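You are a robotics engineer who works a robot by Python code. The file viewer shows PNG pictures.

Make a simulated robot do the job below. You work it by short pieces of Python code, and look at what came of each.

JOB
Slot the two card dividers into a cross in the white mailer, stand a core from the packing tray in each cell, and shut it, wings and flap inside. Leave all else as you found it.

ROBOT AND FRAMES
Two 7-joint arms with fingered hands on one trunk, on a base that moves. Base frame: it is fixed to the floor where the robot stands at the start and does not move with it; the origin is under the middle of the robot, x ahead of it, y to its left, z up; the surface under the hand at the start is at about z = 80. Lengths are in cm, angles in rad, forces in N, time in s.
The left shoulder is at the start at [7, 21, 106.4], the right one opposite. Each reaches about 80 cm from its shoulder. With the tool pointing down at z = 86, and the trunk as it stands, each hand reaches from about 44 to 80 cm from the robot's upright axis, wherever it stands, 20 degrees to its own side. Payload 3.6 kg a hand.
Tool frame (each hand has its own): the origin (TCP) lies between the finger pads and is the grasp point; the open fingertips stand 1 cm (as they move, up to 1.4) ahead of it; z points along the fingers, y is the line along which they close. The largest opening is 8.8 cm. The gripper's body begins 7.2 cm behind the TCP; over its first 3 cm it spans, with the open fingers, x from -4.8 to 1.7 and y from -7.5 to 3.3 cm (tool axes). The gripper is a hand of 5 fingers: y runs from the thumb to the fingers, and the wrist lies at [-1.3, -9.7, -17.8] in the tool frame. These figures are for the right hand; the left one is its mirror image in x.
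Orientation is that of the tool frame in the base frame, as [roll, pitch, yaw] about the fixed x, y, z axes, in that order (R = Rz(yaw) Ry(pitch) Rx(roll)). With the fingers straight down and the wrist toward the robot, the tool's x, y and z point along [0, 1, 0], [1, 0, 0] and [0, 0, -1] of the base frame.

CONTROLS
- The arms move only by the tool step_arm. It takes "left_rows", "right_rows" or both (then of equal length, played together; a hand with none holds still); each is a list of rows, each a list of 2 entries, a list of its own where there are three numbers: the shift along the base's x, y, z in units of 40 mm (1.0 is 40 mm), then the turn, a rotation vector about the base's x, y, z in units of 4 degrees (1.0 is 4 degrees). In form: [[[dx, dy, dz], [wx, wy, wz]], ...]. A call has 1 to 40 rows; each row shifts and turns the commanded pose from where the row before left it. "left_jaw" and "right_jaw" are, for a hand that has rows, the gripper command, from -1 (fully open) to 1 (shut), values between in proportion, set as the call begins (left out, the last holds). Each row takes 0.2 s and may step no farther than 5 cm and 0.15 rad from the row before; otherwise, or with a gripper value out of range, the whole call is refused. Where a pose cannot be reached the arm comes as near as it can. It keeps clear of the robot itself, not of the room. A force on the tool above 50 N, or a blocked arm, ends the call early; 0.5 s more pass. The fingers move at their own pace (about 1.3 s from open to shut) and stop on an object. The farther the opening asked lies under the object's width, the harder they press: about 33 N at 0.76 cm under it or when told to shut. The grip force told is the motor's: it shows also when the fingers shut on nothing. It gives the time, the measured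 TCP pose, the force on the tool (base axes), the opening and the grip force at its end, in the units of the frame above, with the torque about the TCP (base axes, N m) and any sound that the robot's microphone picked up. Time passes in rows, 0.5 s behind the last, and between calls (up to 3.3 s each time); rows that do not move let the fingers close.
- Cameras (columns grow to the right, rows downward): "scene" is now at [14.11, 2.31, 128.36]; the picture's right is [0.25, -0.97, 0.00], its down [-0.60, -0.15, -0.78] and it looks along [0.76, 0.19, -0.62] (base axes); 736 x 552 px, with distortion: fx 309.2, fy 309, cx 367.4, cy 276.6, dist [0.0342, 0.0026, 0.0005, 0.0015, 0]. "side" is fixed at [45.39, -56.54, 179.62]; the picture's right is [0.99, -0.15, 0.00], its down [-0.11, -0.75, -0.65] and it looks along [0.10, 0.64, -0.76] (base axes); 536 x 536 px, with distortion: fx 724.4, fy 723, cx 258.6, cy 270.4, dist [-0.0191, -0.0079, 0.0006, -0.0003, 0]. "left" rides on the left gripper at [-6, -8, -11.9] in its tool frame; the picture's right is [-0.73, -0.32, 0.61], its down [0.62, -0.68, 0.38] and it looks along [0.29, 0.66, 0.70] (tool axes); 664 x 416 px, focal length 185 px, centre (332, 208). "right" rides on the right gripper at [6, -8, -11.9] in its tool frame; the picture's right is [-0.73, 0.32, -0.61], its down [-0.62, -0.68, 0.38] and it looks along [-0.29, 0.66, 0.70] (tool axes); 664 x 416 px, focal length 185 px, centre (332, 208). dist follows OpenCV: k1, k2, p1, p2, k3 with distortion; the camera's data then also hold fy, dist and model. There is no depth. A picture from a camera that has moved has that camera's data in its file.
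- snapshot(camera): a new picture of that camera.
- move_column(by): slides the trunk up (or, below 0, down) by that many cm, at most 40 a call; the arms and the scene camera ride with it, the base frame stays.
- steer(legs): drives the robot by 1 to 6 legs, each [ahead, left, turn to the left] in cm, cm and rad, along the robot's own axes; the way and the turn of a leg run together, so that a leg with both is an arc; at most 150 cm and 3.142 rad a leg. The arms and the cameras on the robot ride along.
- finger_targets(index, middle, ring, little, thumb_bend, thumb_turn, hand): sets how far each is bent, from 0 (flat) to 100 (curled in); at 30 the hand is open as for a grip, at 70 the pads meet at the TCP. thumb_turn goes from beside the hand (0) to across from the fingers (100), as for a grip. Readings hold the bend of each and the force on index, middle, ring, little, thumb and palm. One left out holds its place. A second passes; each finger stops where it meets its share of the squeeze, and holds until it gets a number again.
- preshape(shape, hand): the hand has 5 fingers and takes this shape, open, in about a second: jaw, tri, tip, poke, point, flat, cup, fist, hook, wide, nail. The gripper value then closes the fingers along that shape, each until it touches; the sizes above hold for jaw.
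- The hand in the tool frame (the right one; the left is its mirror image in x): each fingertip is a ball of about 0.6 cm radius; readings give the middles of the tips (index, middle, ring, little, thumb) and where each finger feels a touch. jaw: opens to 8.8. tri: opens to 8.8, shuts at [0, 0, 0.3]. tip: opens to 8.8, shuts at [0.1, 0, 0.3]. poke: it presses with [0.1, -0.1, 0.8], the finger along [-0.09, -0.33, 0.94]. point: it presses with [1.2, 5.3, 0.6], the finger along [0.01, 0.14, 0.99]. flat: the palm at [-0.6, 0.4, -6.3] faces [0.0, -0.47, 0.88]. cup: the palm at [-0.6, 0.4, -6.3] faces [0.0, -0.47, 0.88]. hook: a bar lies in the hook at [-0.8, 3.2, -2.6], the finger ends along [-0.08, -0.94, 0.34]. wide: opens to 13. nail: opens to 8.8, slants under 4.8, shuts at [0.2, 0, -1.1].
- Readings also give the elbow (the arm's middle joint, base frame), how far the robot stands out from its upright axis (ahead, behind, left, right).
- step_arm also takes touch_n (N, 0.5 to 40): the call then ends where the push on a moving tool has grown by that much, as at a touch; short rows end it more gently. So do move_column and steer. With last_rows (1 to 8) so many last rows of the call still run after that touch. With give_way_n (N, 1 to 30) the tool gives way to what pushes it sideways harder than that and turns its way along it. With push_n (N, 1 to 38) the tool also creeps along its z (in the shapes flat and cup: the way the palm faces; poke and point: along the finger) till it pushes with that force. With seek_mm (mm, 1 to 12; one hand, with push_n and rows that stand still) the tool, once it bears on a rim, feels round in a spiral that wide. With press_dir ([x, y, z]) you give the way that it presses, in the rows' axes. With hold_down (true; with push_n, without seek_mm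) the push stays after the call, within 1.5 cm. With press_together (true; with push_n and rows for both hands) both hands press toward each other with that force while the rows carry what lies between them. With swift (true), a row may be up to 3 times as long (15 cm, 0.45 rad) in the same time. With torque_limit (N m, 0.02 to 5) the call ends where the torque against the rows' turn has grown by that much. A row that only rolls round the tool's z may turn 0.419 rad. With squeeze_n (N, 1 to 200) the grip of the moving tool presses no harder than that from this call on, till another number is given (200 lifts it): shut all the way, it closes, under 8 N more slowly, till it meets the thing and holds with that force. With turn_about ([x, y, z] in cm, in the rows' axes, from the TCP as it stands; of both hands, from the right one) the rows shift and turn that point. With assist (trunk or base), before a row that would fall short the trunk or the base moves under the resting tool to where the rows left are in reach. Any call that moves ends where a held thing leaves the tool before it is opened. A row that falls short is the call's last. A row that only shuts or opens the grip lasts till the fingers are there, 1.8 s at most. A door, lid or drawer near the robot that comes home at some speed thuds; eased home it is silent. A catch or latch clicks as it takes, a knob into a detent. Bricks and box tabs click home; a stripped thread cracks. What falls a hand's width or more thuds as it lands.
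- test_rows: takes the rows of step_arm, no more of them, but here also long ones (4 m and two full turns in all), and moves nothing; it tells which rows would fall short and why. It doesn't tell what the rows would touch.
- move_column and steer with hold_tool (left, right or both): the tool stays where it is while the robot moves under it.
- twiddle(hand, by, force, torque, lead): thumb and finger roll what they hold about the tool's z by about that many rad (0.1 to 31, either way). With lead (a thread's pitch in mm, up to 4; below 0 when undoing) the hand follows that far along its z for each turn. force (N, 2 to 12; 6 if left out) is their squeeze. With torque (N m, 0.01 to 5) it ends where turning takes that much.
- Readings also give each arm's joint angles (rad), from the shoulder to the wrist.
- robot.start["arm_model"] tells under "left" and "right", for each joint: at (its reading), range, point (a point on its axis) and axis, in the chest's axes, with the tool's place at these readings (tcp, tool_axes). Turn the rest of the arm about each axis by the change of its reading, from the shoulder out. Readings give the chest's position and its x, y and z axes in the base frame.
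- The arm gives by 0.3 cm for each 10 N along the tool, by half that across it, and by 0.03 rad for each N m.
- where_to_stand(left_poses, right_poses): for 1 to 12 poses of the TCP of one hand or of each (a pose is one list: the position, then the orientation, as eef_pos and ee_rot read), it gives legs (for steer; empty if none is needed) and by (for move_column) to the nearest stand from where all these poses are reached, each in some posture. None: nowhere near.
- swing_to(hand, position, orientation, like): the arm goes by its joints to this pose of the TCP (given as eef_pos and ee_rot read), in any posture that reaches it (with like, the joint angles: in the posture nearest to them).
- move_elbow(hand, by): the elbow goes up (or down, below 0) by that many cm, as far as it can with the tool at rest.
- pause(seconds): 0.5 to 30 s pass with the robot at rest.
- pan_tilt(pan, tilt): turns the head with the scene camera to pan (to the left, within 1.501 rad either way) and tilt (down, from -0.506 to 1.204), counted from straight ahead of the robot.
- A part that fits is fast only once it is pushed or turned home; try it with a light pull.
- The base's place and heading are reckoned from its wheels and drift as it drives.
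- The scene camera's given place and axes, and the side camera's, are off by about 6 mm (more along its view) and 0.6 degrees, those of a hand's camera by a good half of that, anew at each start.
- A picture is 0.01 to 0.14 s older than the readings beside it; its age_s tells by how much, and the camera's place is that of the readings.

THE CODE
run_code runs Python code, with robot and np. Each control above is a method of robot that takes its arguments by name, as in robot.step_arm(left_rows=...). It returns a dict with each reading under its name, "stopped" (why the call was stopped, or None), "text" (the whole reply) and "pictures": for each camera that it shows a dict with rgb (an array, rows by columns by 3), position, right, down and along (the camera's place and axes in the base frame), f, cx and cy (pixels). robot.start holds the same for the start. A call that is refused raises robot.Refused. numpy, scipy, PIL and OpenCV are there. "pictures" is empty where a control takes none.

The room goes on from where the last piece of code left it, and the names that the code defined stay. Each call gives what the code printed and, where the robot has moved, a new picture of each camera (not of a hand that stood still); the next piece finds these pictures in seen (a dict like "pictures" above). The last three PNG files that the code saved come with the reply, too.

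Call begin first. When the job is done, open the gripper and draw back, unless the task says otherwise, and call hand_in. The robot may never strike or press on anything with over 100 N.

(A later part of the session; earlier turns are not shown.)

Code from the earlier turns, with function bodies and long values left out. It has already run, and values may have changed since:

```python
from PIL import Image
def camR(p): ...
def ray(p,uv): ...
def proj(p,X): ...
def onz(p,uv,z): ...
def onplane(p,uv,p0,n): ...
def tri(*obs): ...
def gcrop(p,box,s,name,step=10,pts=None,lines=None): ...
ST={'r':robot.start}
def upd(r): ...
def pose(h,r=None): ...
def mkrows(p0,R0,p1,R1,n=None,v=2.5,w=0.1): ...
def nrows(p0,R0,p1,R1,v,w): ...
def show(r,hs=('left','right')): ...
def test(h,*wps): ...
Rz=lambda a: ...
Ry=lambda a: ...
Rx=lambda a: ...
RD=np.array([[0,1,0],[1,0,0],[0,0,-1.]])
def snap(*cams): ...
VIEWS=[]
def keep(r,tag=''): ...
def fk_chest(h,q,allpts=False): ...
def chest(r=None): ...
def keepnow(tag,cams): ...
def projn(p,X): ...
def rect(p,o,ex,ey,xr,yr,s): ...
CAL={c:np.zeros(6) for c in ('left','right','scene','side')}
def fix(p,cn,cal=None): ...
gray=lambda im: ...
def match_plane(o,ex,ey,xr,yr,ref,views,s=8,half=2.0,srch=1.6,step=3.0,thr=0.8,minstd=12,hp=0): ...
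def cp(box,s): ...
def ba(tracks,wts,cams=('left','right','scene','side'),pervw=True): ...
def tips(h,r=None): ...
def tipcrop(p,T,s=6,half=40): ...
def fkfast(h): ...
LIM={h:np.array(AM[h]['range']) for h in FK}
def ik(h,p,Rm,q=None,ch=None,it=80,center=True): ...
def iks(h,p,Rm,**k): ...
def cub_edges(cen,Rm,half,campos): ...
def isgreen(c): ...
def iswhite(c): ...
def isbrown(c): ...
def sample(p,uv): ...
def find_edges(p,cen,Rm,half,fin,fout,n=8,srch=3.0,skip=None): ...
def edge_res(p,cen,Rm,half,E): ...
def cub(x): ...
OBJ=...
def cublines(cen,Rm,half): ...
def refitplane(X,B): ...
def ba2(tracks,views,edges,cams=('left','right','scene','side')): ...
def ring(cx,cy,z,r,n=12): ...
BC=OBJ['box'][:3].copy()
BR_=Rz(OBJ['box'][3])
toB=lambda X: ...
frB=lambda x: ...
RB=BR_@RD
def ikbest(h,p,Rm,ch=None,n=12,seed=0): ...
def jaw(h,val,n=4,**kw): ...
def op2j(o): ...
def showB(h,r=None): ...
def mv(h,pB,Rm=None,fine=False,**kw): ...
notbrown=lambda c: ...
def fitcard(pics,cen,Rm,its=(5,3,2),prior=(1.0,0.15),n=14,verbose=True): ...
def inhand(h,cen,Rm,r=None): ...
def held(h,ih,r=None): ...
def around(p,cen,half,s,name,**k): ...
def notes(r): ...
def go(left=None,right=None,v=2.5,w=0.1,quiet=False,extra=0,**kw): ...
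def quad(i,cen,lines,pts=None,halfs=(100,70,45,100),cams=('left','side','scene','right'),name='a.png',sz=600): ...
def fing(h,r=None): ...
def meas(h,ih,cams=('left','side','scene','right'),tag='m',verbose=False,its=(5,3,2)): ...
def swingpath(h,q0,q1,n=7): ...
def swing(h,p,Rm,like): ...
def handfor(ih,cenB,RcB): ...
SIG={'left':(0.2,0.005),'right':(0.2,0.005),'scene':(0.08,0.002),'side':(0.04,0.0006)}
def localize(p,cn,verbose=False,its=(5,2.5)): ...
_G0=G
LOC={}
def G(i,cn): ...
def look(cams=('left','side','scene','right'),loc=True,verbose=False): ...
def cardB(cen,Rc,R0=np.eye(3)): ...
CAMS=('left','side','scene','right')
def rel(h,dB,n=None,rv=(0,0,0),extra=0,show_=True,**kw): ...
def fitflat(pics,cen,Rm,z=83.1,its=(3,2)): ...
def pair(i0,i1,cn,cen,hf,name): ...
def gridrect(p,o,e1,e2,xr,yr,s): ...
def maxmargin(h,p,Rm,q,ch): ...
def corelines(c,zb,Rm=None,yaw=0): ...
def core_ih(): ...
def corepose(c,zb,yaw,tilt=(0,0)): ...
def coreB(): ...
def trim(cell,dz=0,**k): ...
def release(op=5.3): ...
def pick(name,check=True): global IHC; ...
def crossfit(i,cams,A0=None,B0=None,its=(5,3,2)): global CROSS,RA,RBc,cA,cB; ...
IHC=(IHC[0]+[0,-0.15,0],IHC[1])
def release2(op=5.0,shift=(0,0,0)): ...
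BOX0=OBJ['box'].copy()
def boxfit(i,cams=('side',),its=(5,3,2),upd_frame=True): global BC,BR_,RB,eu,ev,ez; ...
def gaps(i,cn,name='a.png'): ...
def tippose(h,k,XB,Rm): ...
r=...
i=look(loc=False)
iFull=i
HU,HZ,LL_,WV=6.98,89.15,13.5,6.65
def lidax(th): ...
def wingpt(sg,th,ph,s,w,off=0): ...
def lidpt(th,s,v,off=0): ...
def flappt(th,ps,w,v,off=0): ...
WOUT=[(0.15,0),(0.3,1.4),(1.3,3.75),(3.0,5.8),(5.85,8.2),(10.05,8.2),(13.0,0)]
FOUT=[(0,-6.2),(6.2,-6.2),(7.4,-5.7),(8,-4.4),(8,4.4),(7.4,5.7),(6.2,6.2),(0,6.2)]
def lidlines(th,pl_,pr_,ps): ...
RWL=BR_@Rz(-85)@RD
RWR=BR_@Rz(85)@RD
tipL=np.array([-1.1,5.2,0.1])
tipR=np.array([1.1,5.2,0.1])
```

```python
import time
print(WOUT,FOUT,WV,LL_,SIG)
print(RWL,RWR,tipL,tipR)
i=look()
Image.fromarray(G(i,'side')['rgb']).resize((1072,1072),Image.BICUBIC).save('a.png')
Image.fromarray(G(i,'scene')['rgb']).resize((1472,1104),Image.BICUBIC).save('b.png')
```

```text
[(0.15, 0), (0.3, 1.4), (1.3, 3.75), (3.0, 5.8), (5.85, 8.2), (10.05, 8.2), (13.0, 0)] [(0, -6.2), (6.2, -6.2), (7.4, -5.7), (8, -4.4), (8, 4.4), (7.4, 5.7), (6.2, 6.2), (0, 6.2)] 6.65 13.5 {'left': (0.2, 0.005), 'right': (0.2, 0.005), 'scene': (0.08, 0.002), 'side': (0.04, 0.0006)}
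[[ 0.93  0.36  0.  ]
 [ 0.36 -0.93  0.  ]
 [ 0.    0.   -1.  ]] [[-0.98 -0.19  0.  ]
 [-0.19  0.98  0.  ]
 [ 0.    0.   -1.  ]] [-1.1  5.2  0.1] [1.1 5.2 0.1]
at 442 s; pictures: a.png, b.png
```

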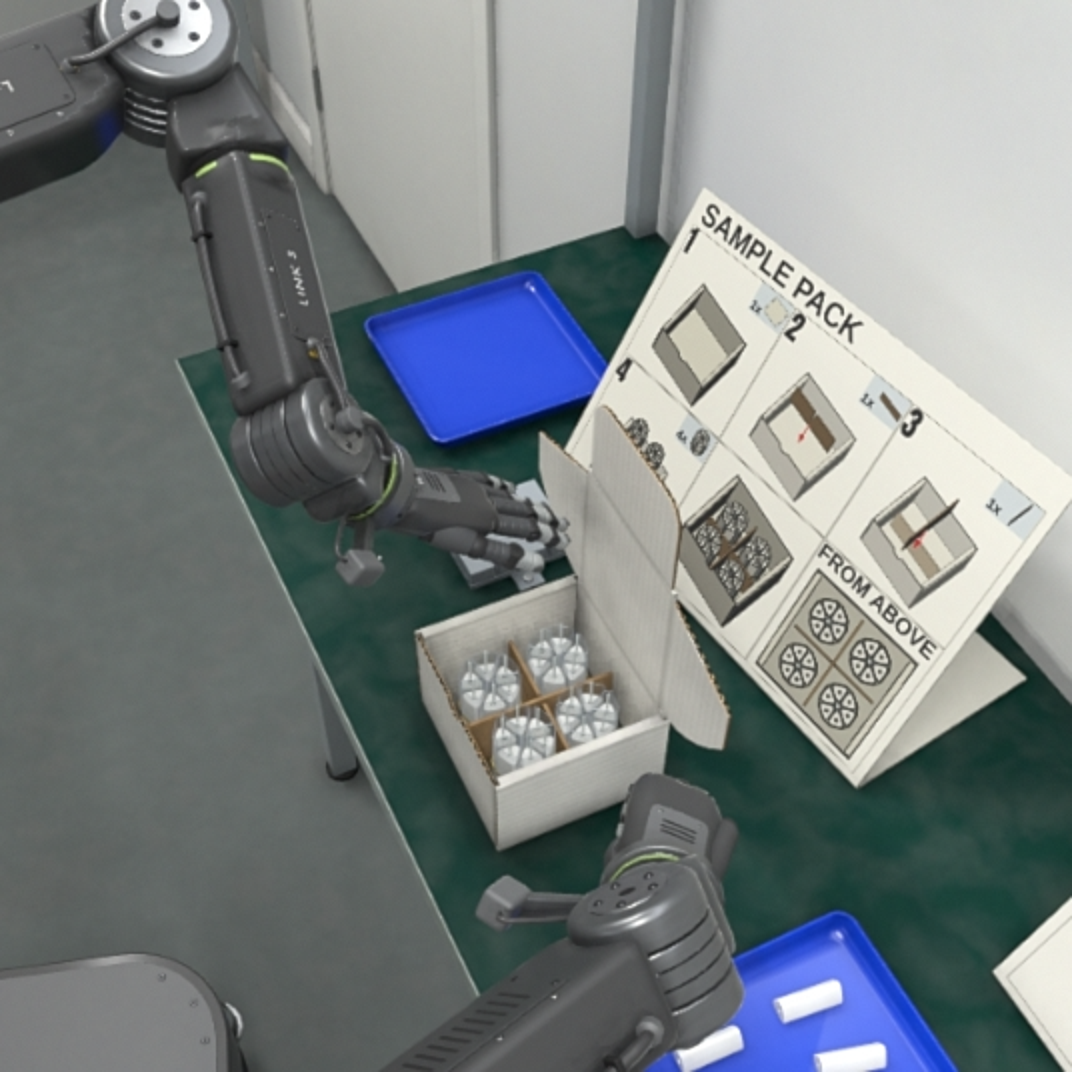

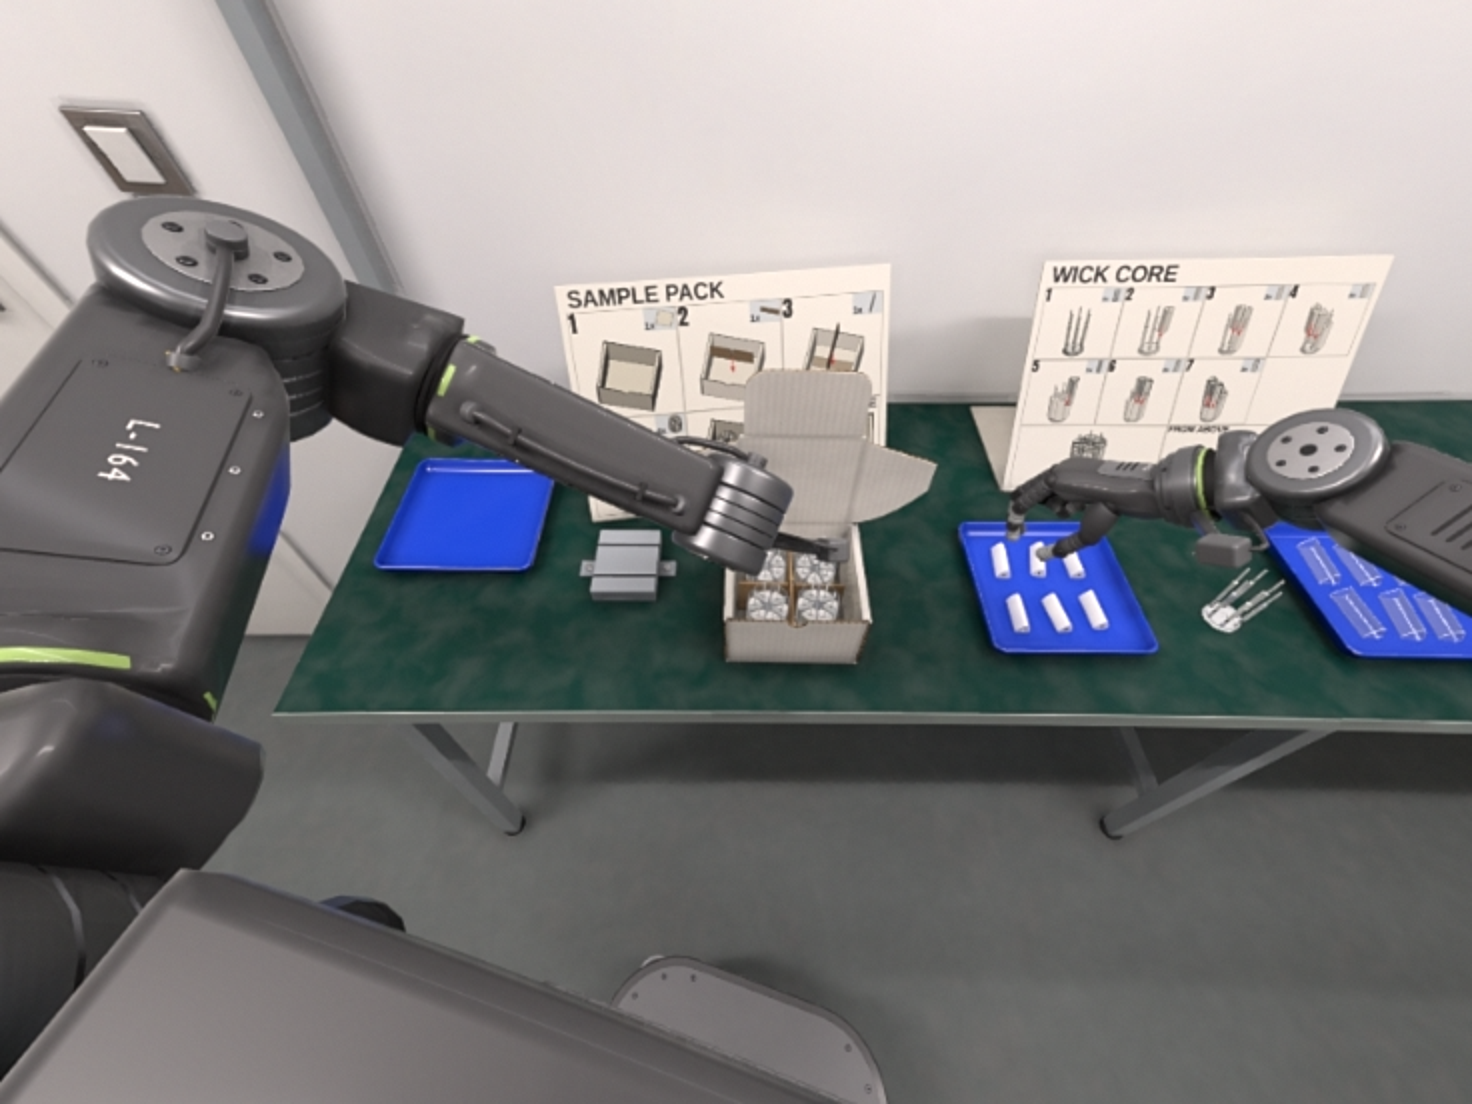

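```python
for h,sg in (('left',1),('right',-1)):
    for x,y,z,yaw in ((40,26,104,-60),(42,28,104,-70),(44,30,102,-50)):
        s=iks(h,[x,sg*y,z],Rz(sg*yaw)@RD)
test('left',(frB([-9,10,99]),RB),([42,28,104],Rz(-60)@RD))
test('right',([42,-28,104],Rz(60)@RD))
```

```text
left [ 40  26 104] err 0.00 0.000 margin 0.32 q [ 1.67  1.5  -1.81  2.19  1.77 -0.85 -0.47] elbow [ 12.25  51.35 125.53] wrist [ 36.24  35.02 121.79]
left [ 42  28 104] err 0.00 0.000 margin 0.47 q [ 1.68  1.43 -1.82  2.01  1.98 -0.95 -0.82] elbow [ 14.18  50.96 125.8 ] wrist [ 39.87  37.54 121.79]
left [ 44  30 102] err 0.00 0.000 margin 0.48 q [ 1.61  1.47 -1.81  2.03  1.74 -0.78 -0.43] elbow [ 13.08  51.2  125.27] wrist [ 38.74  38.23 119.79]
right [ 40 -26 104] err 0.00 0.000 margin 0.32 q [ 1.56  1.5  -1.69  2.19  1.76 -0.86 -0.46] elbow [ 12.28 -51.46 125.19] wrist [ 36.25 -35.02 121.78]
right [ 42 -28 104] err 0.00 0.000 margin 0.45 q [ 1.55  1.43 -1.67  2.02  1.96 -0.97 -0.8 ] elbow [ 14.15 -51.08 125.17] wrist [ 39.87 -37.54 121.78]
right [ 44 -30 102] err 0.00 0.000 margin 0.48 q [ 1.51  1.47 -1.7   2.03  1.73 -0.8  -0.42] elbow [ 13.06 -51.31 124.88] wrist [ 38.74 -38.24 119.78]
every row is in reach
left fingertips at the last pose, as now bent (base frame): [[45.2, 20.5, 106.2], [47.2, 20.7, 105.6], [48.4, 22.3, 105.8], [49.1, 24.9, 107.0], [41.4, 22.2, 108.0]]
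every row is in reach
right fingertips at the last pose, as now bent (base frame): [[42.0, -26.3, 103.7], [43.3, -27.1, 103.7], [43.4, -29.6, 108.7], [44.3, -30.2, 109.2], [41.1, -29.4, 103.8]]
at 442 s; pictures: scene, side
```

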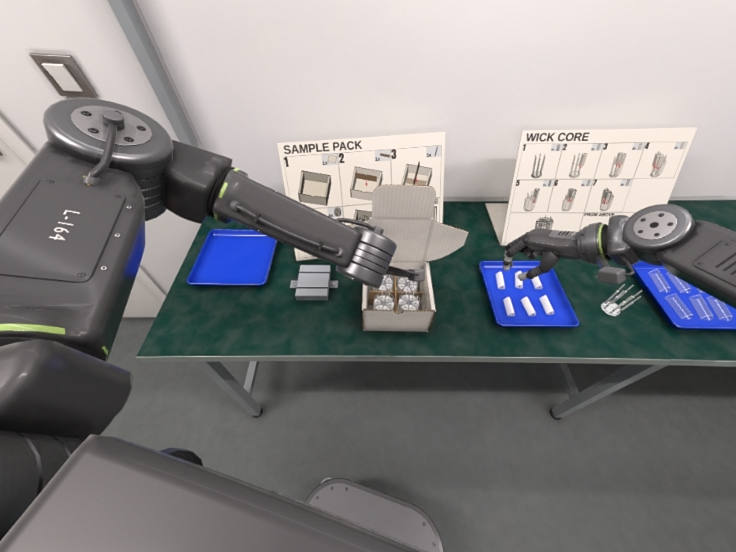

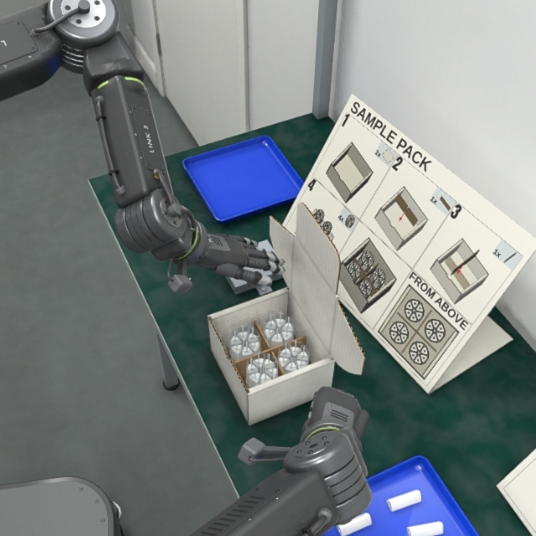

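```python
r=mv('left',[-9,10,99],RB)
r=go(left=([42,28,104],Rz(-60)@RD),right=([42,-28,104],Rz(60)@RD)); notes(r)
for h in ('left','right'):
    r=upd(robot.preshape(shape='point',hand=h))
r=upd(robot.pause(seconds=1))
print(r['text'])
i=look(loc=False); iPre=i
boxfit(i,upd_frame=False)
```

```text
left B: [-8.91  9.93 99.04] rot vs RB [-0.34  0.03  0.31] F [ 0.67  1.26 -0.6 ] open 8.06 grip 0.0 [0.0, 0.0, 0.0, 0.1, 0.0, 0.1] stopped: None
left B: [ -7.8   23.55 104.08] rot vs RB [ -0.15  -0.09 -76.13] F [ 0.29  0.65 -0.4 ] open 8.06 grip 0.0 [0.0, 0.0, 0.0, 0.0, 0.1, 0.1] stopped: None
right B: [-23.17 -30.21 104.01] rot vs RB [ 0.09 -0.06 43.97] F [0.14 1.21 0.4 ] open 1.84 grip 0.0 [0.1, 0.1, 0.0, 0.1, 0.0, 0.1] stopped: None
clock: 450.9
left_eef_pos: [41.97, 27.98, 104.08]
left_ee_rot: [3.139, 0.001, 0.521]
left_force: [1.1, 0.4, 0.2]
left_mean force: [-0.06, 0.25, -0.14]
left_wrist_torque: [0.02, 0.0, -0.02]
left_opening: 8.06
left_grip_force: 0.0
left_shape: point
left_bend: [29.0, 100.0, 100.0, 100.0, 98.0, 87.0]
left_finger forces: [0.0, 0.0, 0.0, 0.0, 0.0, 0.0]
left_fingertips: [[-1.15, 5.3, 0.0], [0.78, -0.6, -4.86], [2.07, -0.78, -5.3], [3.06, -0.85, -5.55], [-1.54, 2.54, -2.34]]
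left_joint angles: [1.979, 1.47, -2.114, 2.091, 1.88, -0.859, -0.583]
left_elbow: [12.67, 51.65, 125.97]
right_eef_pos: [41.99, -27.94, 104.02]
right_ee_rot: [3.14, -0.001, 2.617]
right_force: [-1.1, -0.4, -0.7]
right_mean force: [0.25, 0.05, 0.31]
right_wrist_torque: [0.0, 0.02, 0.02]
right_opening: 0.0
right_grip_force: 0.0
right_shape: point
right_bend: [29.0, 100.0, 100.0, 100.0, 99.0, 87.0]
right_finger forces: [0.0, 0.1, 0.0, 0.1, 0.1, 0.0]
right_fingertips: [[1.19, 5.3, 0.07], [-0.77, -0.54, -4.82], [-2.1, -0.8, -5.25], [-3.08, -0.86, -5.64], [1.49, 2.67, -2.32]]
right_joint angles: [1.662, 1.48, -1.778, 2.093, 1.848, -0.892, -0.565]
right_elbow: [12.67, -51.43, 125.25]
trunk travel left (down, up): [-79.1, 14.9]
robot x, y, heading: [-0.02, 0.01, -0.003]
stands out: [47.4, 26.7, 58.0, 57.9]
chest position: [0.22, 0.0, 125.18]
chest axes: [[1.0, 0.0, -0.0018], [0.0, 1.0, 0.0], [0.0018, 0.0, 1.0]]
head pan, tilt: [0.302, 0.901]
  box n [77] med 0.07 moved (B0 axes) [0.39 0.14] yaw -0.73
at 451 s; pictures: scene, right, left, side
```

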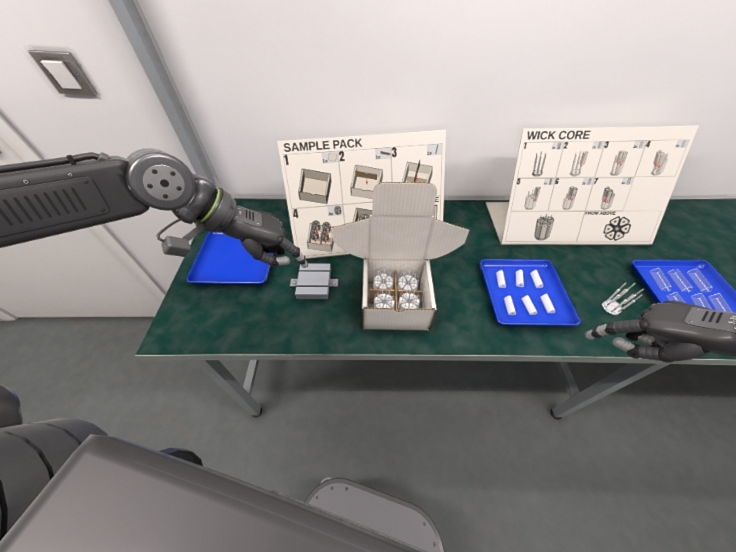

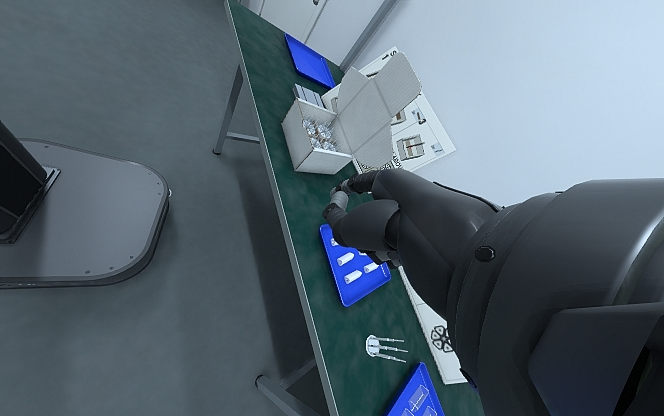

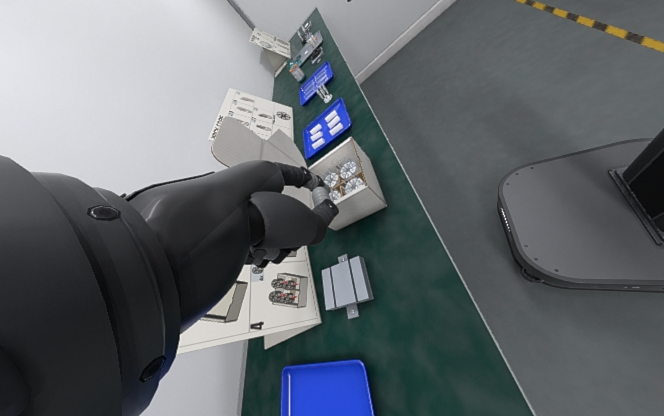

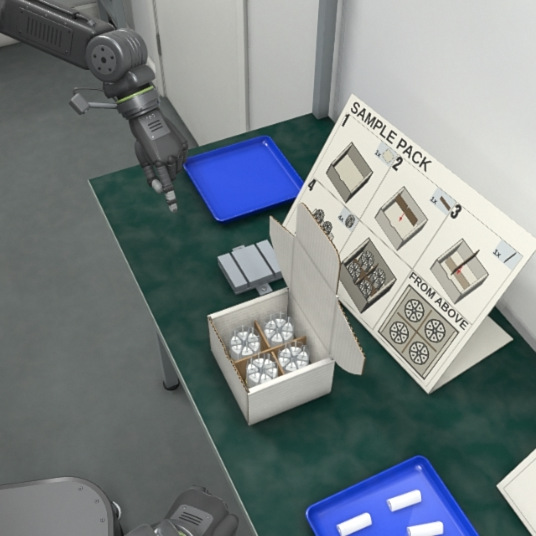

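```python
x0,y0,h0=ST['r']['robot x, y, heading']; hb=np.arctan2(BR_[1,0],BR_[0,0])
tgt=frB([-49.5,0,0]); d=BR_.T@(tgt-np.array([x0,y0,0])); print(d,hb-h0)
r=upd(robot.steer(legs=[[0,0,float(hb-h0)],[float(d[0]),float(d[1]),0]])); notes(r)
print(r['robot x, y, heading'],r['stopped'],toB([*r['robot x, y, heading'][:2],0]))
r=upd(robot.pan_tilt(pan=0.0,tilt=0.9))
r=upd(robot.pause(seconds=1))
i=look(loc=False); iDr=i
for h in('left','right'): showB(h)
L=cublines(*cub(OBJ['box'])) if False else None
print(CAL, OBJ.keys())
```

```text
[ 6.38 -8.22  0.  ] 0.28186381152917817
[8.04, -6.15, 0.275] None [-49.82   0.08   0.  ]
left B: [ -7.55  27.91 104.05] rot vs RB [  0.    -0.11 -60.14] F [0.03 0.08 0.  ] open 8.06 grip 0.0 [0.0, 0.0, 0.0, 0.1, 0.1, 0.1] stopped: None
right B: [ -7.83 -27.93 103.96] rot vs RB [-0.02  0.03 59.89] F [0.11 0.07 0.05] open 0.00 grip 0.1 [0.0, 0.0, 0.0, 0.0, 0.0, 0.0] stopped: None
{'left': array([ 0.3 ,  0.31,  0.44,  0.  , -0.  , -0.01]), 'right': array([ 0.25,  0.05, -0.35, -0.  ,  0.  ,  0.  ]), 'scene': array([-0.06, -0.44, -0.04, -0.01,  0.02,  0.  ]), 'side': array([-0.12, -0.13, -0.26,  0.01, -0.01,  0.  ])} dict_keys(['box', 'd1', 'd2'])
at 456 s; pictures: scene, right, left, side
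```

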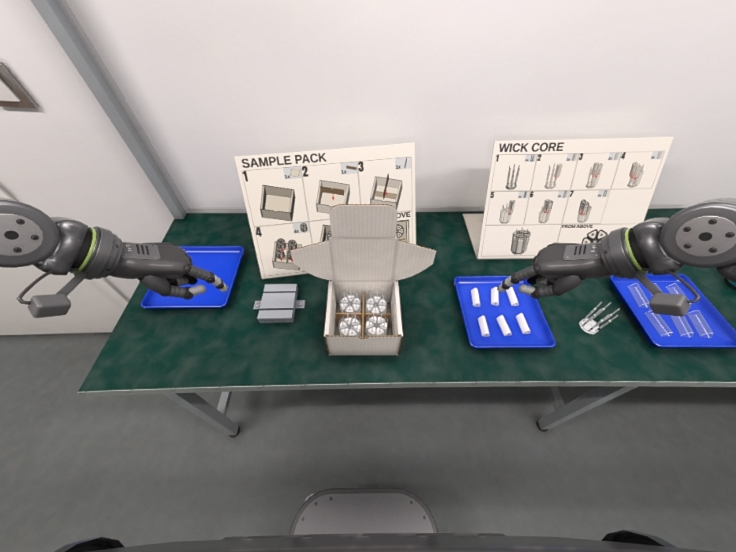

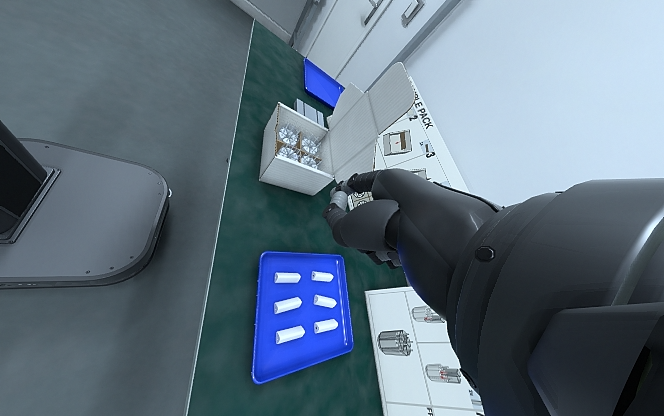

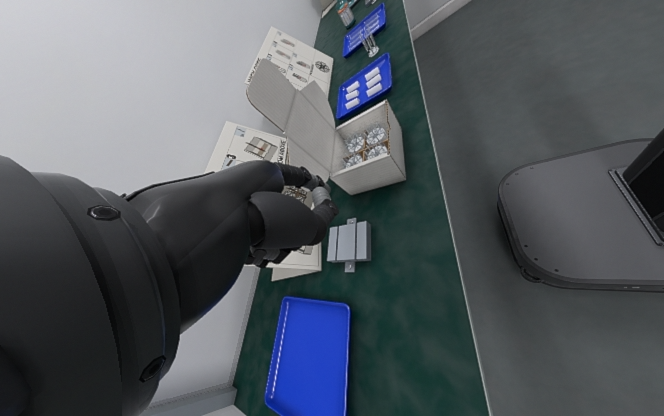

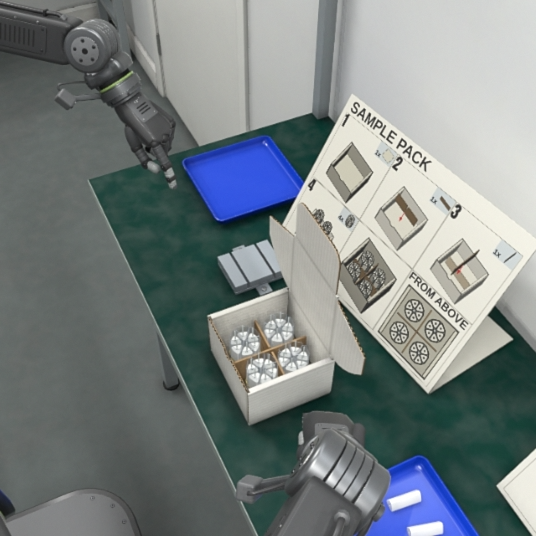

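```python
for c_ in ('scene','left','right','side'):
    print(c_); y=boxfit(iDr,cams=(c_,),upd_frame=False,its=(6,4,2.5))
print('pre scene'); boxfit(iPre,cams=('scene',),upd_frame=False)
print('pre left'); boxfit(iPre,cams=('left',),upd_frame=False)
print('pre right'); boxfit(iPre,cams=('right',),upd_frame=False)
quad(iDr,frB([3,0,94]),cublines(*cub(OBJ['box']))+lidlines(0,0,0,0),halfs=(90,130,90,90))
```

```text
scene
  box n [50] med 0.20 moved (B0 axes) [ 0.32 -0.07] yaw -1.18
left
  box n [70] med 0.09 moved (B0 axes) [ 0.35 -0.31] yaw -1.29
right
  box n [68] med 0.06 moved (B0 axes) [0.32 0.12] yaw -1.00
side
  box n [76] med 0.08 moved (B0 axes) [0.39 0.14] yaw -0.75
pre scene
  box n [51] med 0.19 moved (B0 axes) [0.42 0.16] yaw -0.71
pre left
  box n [69] med 0.07 moved (B0 axes) [0.48 0.1 ] yaw -1.04
pre right
  box n [64] med 0.12 moved (B0 axes) [0.44 0.22] yaw -1.31
at 456 s; pictures: a.png
```

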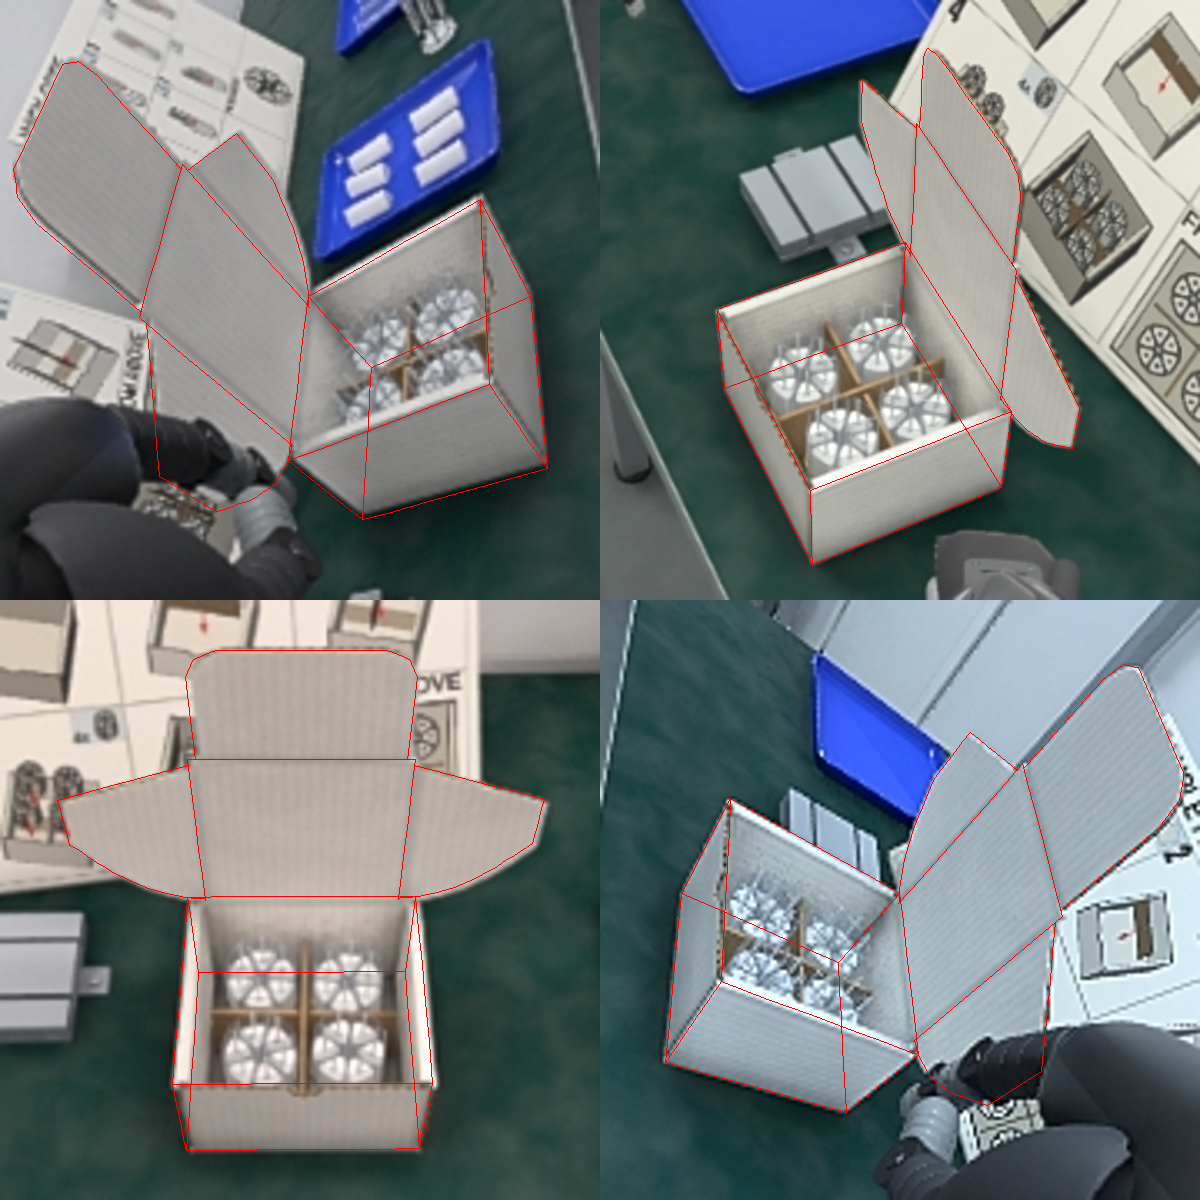

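```python
dT=Rz(BOX0[3])@np.array([-0.11,-0.24,0]); dYaw=-0.25; C0=BC.copy(); iSh=iDr
def shiftpt(X): return Rz(dYaw)@(np.asarray(X,float)-C0)+C0+dT
def _G0(i,cn):
    p=fix(VIEWS[i]['pics'][cn],cn)
    if cn=='side' and i>=iSh:
        p=dict(p); p['position']=shiftpt(p['position'])
        for k in('right','down','along'): p[k]=Rz(dYaw)@p[k]
    return p
BOX0=BOX0.copy(); BOX0[:3]=shiftpt(BOX0[:3]); BOX0[3]+=dYaw
OBJ['box'][:3]=shiftpt(OBJ['box'][:3]); OBJ['box'][3]+=dYaw
boxfit(iDr)
from scipy.ndimage import map_coordinates, gaussian_filter
def gradimg(p):
    g=gaussian_filter(p['rgb'].astype(float),(0.7,0.7,0))
    return np.gradient(g,axis=1),np.gradient(g,axis=0)
def dens(P,step=0.4):
    A=[];T=[]
    for a_,b_ in zip(P[:-1],P[1:]):
        n=max(1,int(np.linalg.norm(b_-a_)/step)); t=(np.arange(n)+.5)/n
        A.append(a_+t[:,None]*(b_-a_)); T.append(np.tile((b_-a_)/np.linalg.norm(b_-a_),(n,1)))
    return np.vstack(A),np.vstack(T)
def escore(pg,P):
    X,T=dens(P); X=frB(X); T=T@BR_.T; s=0
    for p,(gx,gy) in pg:
        u=projn(p,X); t=projn(p,X+0.05*T)-u; t/=np.linalg.norm(t,axis=1)[:,None]+1e-9
        a=np.stack([map_coordinates(gx[...,k],u.T[::-1],order=1) for k in range(3)],1); b=np.stack([map_coordinates(gy[...,k],u.T[::-1],order=1) for k in range(3)],1)
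        gn=np.linalg.norm(-t[:,1:]*a+t[:,:1]*b,axis=1); gt=np.linalg.norm(t[:,:1]*a+t[:,1:]*b,axis=1)
        s+=np.sum(np.sqrt(np.clip(gn-1.5*gt,0,25)))
    return s
def Pw(sg,th,ph): return [wingpt(sg,th,ph,s,w) for s,w in WOUT]
def Pf(th,ps): return [flappt(th,ps,w,v) for w,v in FOUT]
def Pl(th): return [lidpt(th,1,WV),lidpt(th,LL_,WV),lidpt(th,LL_,-WV),lidpt(th,1,-WV)]
LS=dict(th=0,pl=0,pr=0,ps=0)
def lidfit(i,cams=('left','side','scene','right'),thr=None,plr=None,prr=None,psr=None,show=True,cen=(3,0,94),halfs=(110,130,90,110),pts=None):
    pg=[(G(i,c_),gradimg(G(i,c_))) for c_ in cams]
    rg=lambda r_,d,st:np.arange(*(r_ or d),st)
    def best(f,xs):
        sc=np.array([f(x) for x in xs]); return xs[sc.argmax()],sc.max()
    ths=rg(thr,(-15,92),1.5); sl=np.array([escore(pg,Pl(t)) for t in ths]); cand=ths[np.argsort(-sl)[:5]]; out=[]
    for t in cand:
        a=best(lambda x:escore(pg,Pw(1,t,x)),rg(plr,(-10,130),3)); b=best(lambda x:escore(pg,Pw(-1,t,x)),rg(prr,(-10,130),3)); c=best(lambda x:escore(pg,Pf(t,x)),rg(psr,(-10,140),3))
        out.append((escore(pg,Pl(t))+a[1]+b[1]+c[1],t,a[0],b[0],c[0]))
    _,t,a,b,c=max(out)
    for d in (3,1.2):
        xs=np.linspace(-d,d,9)
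        a=best(lambda x:escore(pg,Pw(1,t,x)),a+xs)[0]; b=best(lambda x:escore(pg,Pw(-1,t,x)),b+xs)[0]; c=best(lambda x:escore(pg,Pf(t,x)),c+xs)[0]
        t=best(lambda x:escore(pg,Pl(x))+escore(pg,Pw(1,x,a))+escore(pg,Pw(-1,x,b))+escore(pg,Pf(x,c)),t+xs/2)[0]
    LS.update(th=t,pl=a,pr=b,ps=c); print('  lid th %.1f wingL %.1f wingR %.1f flap %.1f'%(t,a,b,c))
    if show: quad(i,frB(cen),lidlines(t,a,b,c),pts=pts,halfs=halfs)
    return t,a,b,c
t0=time.time(); i=look(verbose=True); lidfit(i,show=False); print(time.time()-t0)
# approach poses
def RH(h,yaw,pitch=0,roll=0):
    sg=1 if h=='left' else -1
    return BR_@Rz(-sg*yaw)@Ry(pitch)@Rx(sg*roll)@RD
for h,sg in(('left',1),('right',-1)):
    for X,yaw in (([9,19,100],80),([9,13.5,96],80),([3,12,96],80),([0.5,7.4,96],80),([0.8,4.5,96],80)):
        p,Rm=tippose(h,0,np.array(X)*[1,sg,1],RH(h,yaw)); s=ik(h,p,Rm); print(h,X,'m %.2f e %.2f'%(s['m'],s['ep']),s['q'])
```

```text
box n [76] med 0.08 moved (B0 axes) [0.39 0.14] yaw -0.75
   loc left 63 [0.04 0.04 0.1 ] [-0.16  0.09  0.03] med 0.055052606613550756
   loc side 66 [ 0. -0. -0.] [0. 0. 0.] med 0.07438042806610846
   loc scene 45 [0.02 0.02 0.05] [-0.03  0.03 -0.01] med 0.2510597591553691
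   loc right 60 [ 0.02  0.11 -0.1 ] [-0.08 -0.03 -0.01] med 0.06705238365267473
  lid th 88.3 wingL 34.2 wingR 33.5 flap 83.3
11.03646183013916
left [9, 19, 100] m 0.31 e 0.00 [ 1.51  0.8  -1.73  1.14  2.24 -1.1  -1.27]
left [9, 13.5, 96] m 0.42 e 0.00 [ 1.42  0.71 -1.69  1.17  2.16 -0.99 -1.19]
left [3, 12, 96] m 0.56 e 0.00 [ 1.45  0.87 -1.75  1.53  2.05 -0.85 -0.99]
left [0.5, 7.4, 96] m 0.65 e 0.00 [ 1.46  0.83 -1.79  1.68  1.92 -0.76 -0.78]
left [0.8, 4.5, 96] m 0.67 e 0.00 [ 1.47  0.76 -1.79  1.66  1.88 -0.74 -0.7 ]
right [9, 19, 100] m 0.31 e 0.00 [ 1.51  0.8  -1.72  1.15  2.23 -1.11 -1.26]
right [9, 13.5, 96] m 0.41 e 0.00 [ 1.4   0.71 -1.67  1.17  2.14 -1.   -1.18]
right [3, 12, 96] m 0.54 e 0.00 [ 1.42  0.87 -1.71  1.54  2.02 -0.87 -0.97]
right [0.5, 7.4, 96] m 0.62 e 0.00 [ 1.42  0.85 -1.73  1.68  1.88 -0.79 -0.76]
right [0.8, 4.5, 96] m 0.64 e 0.00 [ 1.43  0.77 -1.73  1.67  1.84 -0.77 -0.69]
at 456 s; pictures: none, as the robot has not moved
```

```python
lidfit(i,thr=(-10,20),show=False)
def RH(h,yaw,tilt=0,pitch=0):
    sg=1 if h=='left' else -1
    return BR_@Ry(pitch)@Rz(-sg*yaw)@Ry(-tilt)@RD   # tilt: finger tip swings up along the hand's own forward direction
print(BR_.T@RH('left',80,30))
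for yaw,tilt in ((80,0),(80,25),(80,45),(90,25),(90,45),(70,40),(60,40)):
    out=[]
    for X in ([9,19,99],[8.2,13.5,96],[3,12,96],[0.5,7.4,96],[0.8,4.5,96],[-3,7.4,94]):
        h='left'; p,Rm=tippose(h,0,np.array(X),RH(h,yaw,tilt)); s=ik(h,p,Rm); out.append(s['m'] if s['ep']<0.05 else -s['ep'])
    print(yaw,tilt,np.array(out),s['q'])
```

```text
lid th -1.0 wingL 2.3 wingR 0.2 flap 2.8
[[ 0.98  0.15  0.09]
 [ 0.17 -0.85 -0.49]
 [ 0.    0.5  -0.87]]
80 0 [0.32 0.44 0.56 0.65 0.67 0.71] [ 1.42  0.9  -1.8   1.81  1.8  -0.7  -0.69]
80 25 [0.18 0.32 0.49 0.61 0.65 0.62] [ 0.83  0.96 -1.26  1.67  2.24 -0.68 -1.38]
80 45 [-1.3   0.06  0.24  0.39  0.45  0.43] [ 0.38  0.71 -0.68  1.44  2.33 -0.98 -1.7 ]
90 25 [-0.41  0.07  0.27  0.42  0.47  0.5 ] [ 0.89  0.86 -1.26  1.5   2.3  -0.91 -1.51]
90 45 [-2.7  -1.68  0.01  0.18  0.23  0.24] [ 0.57  0.68 -0.85  1.24  2.41 -1.18 -1.79]
70 40 [0.27 0.39 0.53 0.62 0.66 0.63] [ 0.28  0.82 -0.68  1.67  2.23 -0.68 -1.55]
60 40 [0.52 0.64 0.65 0.7  0.75 0.69] [ 0.17  0.86 -0.66  1.82  2.16 -0.43 -1.46]
at 456 s; pictures: none, as the robot has not moved
```

```python
def both(XL,XR=None,RL=None,RR=None,**kw):
    XR=np.array(XL)*[1,-1,1] if XR is None else XR
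    RL=pose('left')[1] if RL is None else RL; RR=pose('right')[1] if RR is None else RR
    r=go(left=tippose('left',0,XL,RL),right=tippose('right',0,XR,RR),quiet=True,**kw); notes(r); tp(); return r
def tp():
    r=ST['r']
    for h in('left','right'): print('  ',h,'tip',toB(tips(h)[0]),'F',np.array(r.get(h+'_mean force',r[h+'_force']))@BR_,r[h+'_finger forces'],'m %.2f'%np.min(np.abs(LIM[h]-np.array(r[h+'_joint angles'])[:,None])))
RL=RH('left',75,25); RR=RH('right',75,25)
r=both([2,21,100],RL=RL,RR=RR)
if not r['off']: r=both([9.5,19,96.5],RL=RL,RR=RR,v=1.5)
if not r['off']: r=both([9.5,13.4,95.6],RL=RL,RR=RR,v=1.0,extra=3)
print(ST['r']['chest position'],ST['r']['left_joint angles'],ST['r']['right_joint angles'])
i=look(); lidfit(i,thr=(-10,20),pts=[tips('left')[0],tips('right')[0]])
```

```text
left tip [ 2.07 21.23 99.97] F [ 0.22  0.77 -1.2 ] [0.1, 0.1, 0.0, 0.0, 0.0, 0.1] m 0.07
   right tip [  2.09 -21.02 100.01] F [ 0.67 -0.19 -0.3 ] [0.1, 0.0, 0.0, 0.0, 0.0, 0.0] m 0.18
   left tip [ 9.24 18.95 96.51] F [ 0.19 -0.05  1.2 ] [0.0, 0.1, 0.0, 0.1, 0.0, 0.0] m 0.33
   right tip [  9.51 -19.08  96.43] F [-0.01 -0.41  0.7 ] [0.1, 0.1, 0.0, 0.0, 0.0, 0.1] m 0.33
   left tip [ 9.67 13.38 95.61] F [-0.05 -0.19  0.11] [0.0, 0.1, 0.1, 0.0, 0.0, 0.0] m 0.43
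   right tip [  9.56 -13.3   95.77] F [ 0.23 -0.   -0.1 ] [0.0, 0.0, 0.0, 0.0, 0.0, 0.1] m 0.41
[8.68, -6.02, 125.1] [1.058, 0.764, -1.312, 1.096, 2.433, -0.942, -1.543] [1.054, 0.777, -1.312, 1.1, 2.454, -0.948, -1.553]
  lid th -1.0 wingL 1.6 wingR 1.6 flap 2.3
at 462 s; pictures: scene, right, left, side, a.png
```

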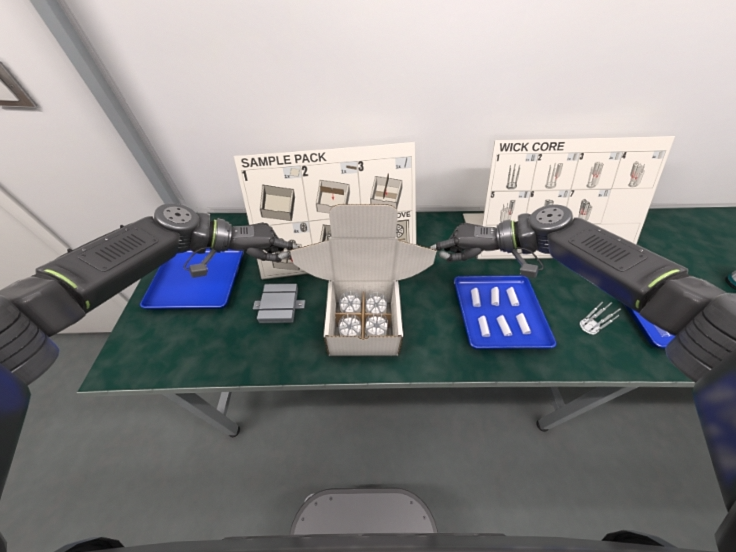

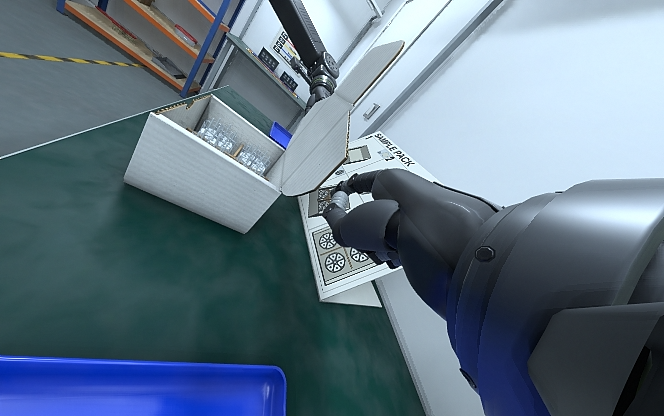

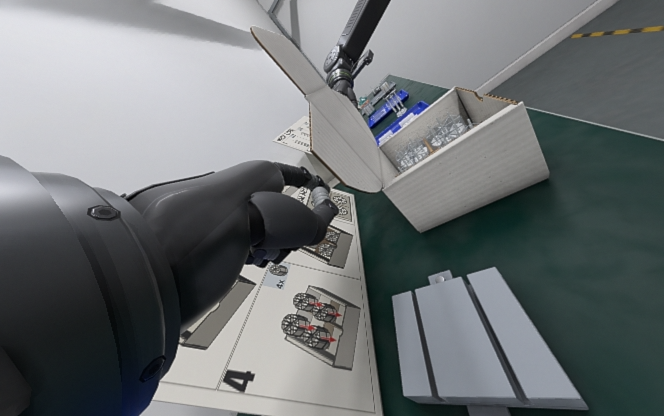

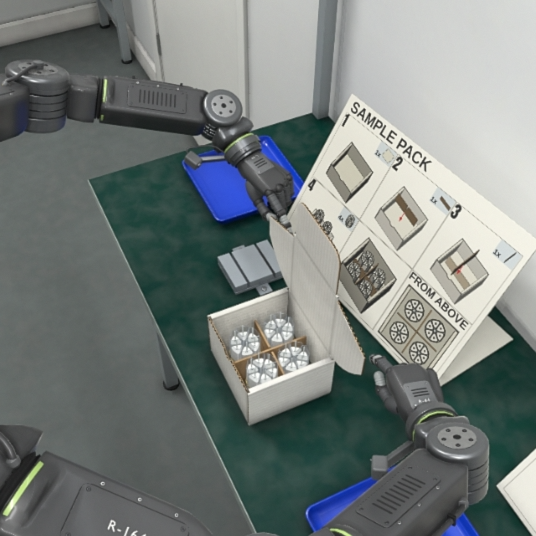

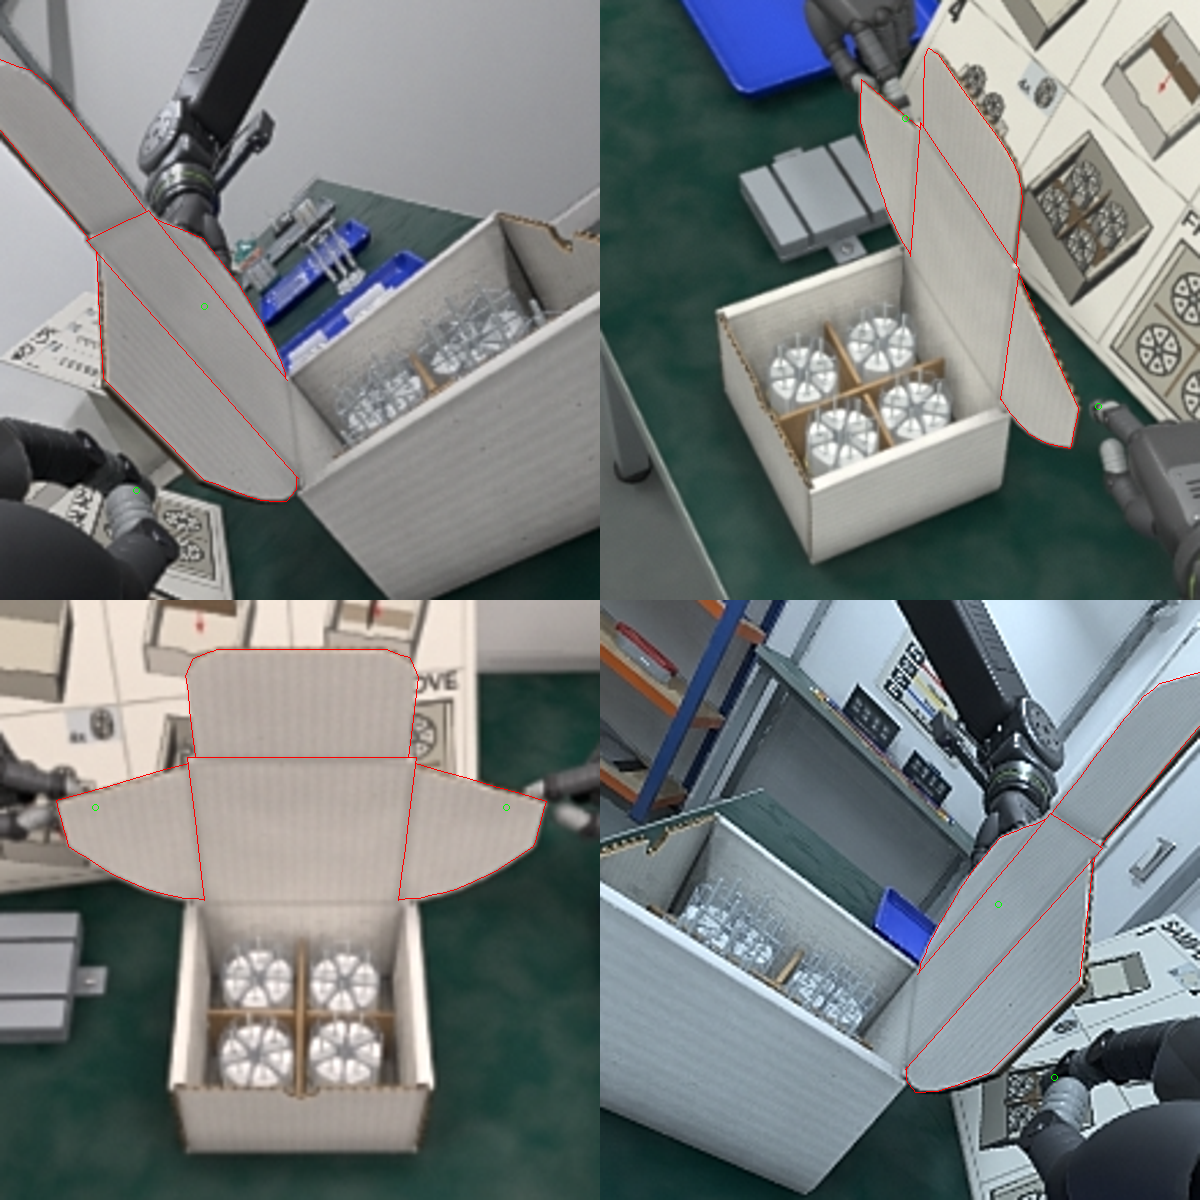

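```python
r=both([5.4,13.1,95.6],RL=RL,RR=RR,v=0.5,extra=5,touch_n=3)
i=look(); lidfit(i,thr=(-6,35),plr=(-5,50),prr=(-5,50),psr=(-10,20),pts=[tips('left')[0],tips('right')[0]]); boxfit(i,upd_frame=False)
```

```text
left tip [ 5.3  12.91 95.58] F [0.63 0.23 0.44] [0.9, 0.0, 0.1, 0.0, 0.1, 0.1] m 0.45
   right tip [  5.57 -13.33  95.46] F [ 0.45 -0.1  -0.05] [0.6, 0.1, 0.1, 0.1, 0.0, 0.0] m 0.41
  lid th 10.5 wingL 9.6 wingR 8.1 flap 1.7
  box n [73] med 0.16 moved (B0 axes) [0.35 0.23] yaw -0.20
at 465 s; pictures: scene, right, left, side, a.png
```

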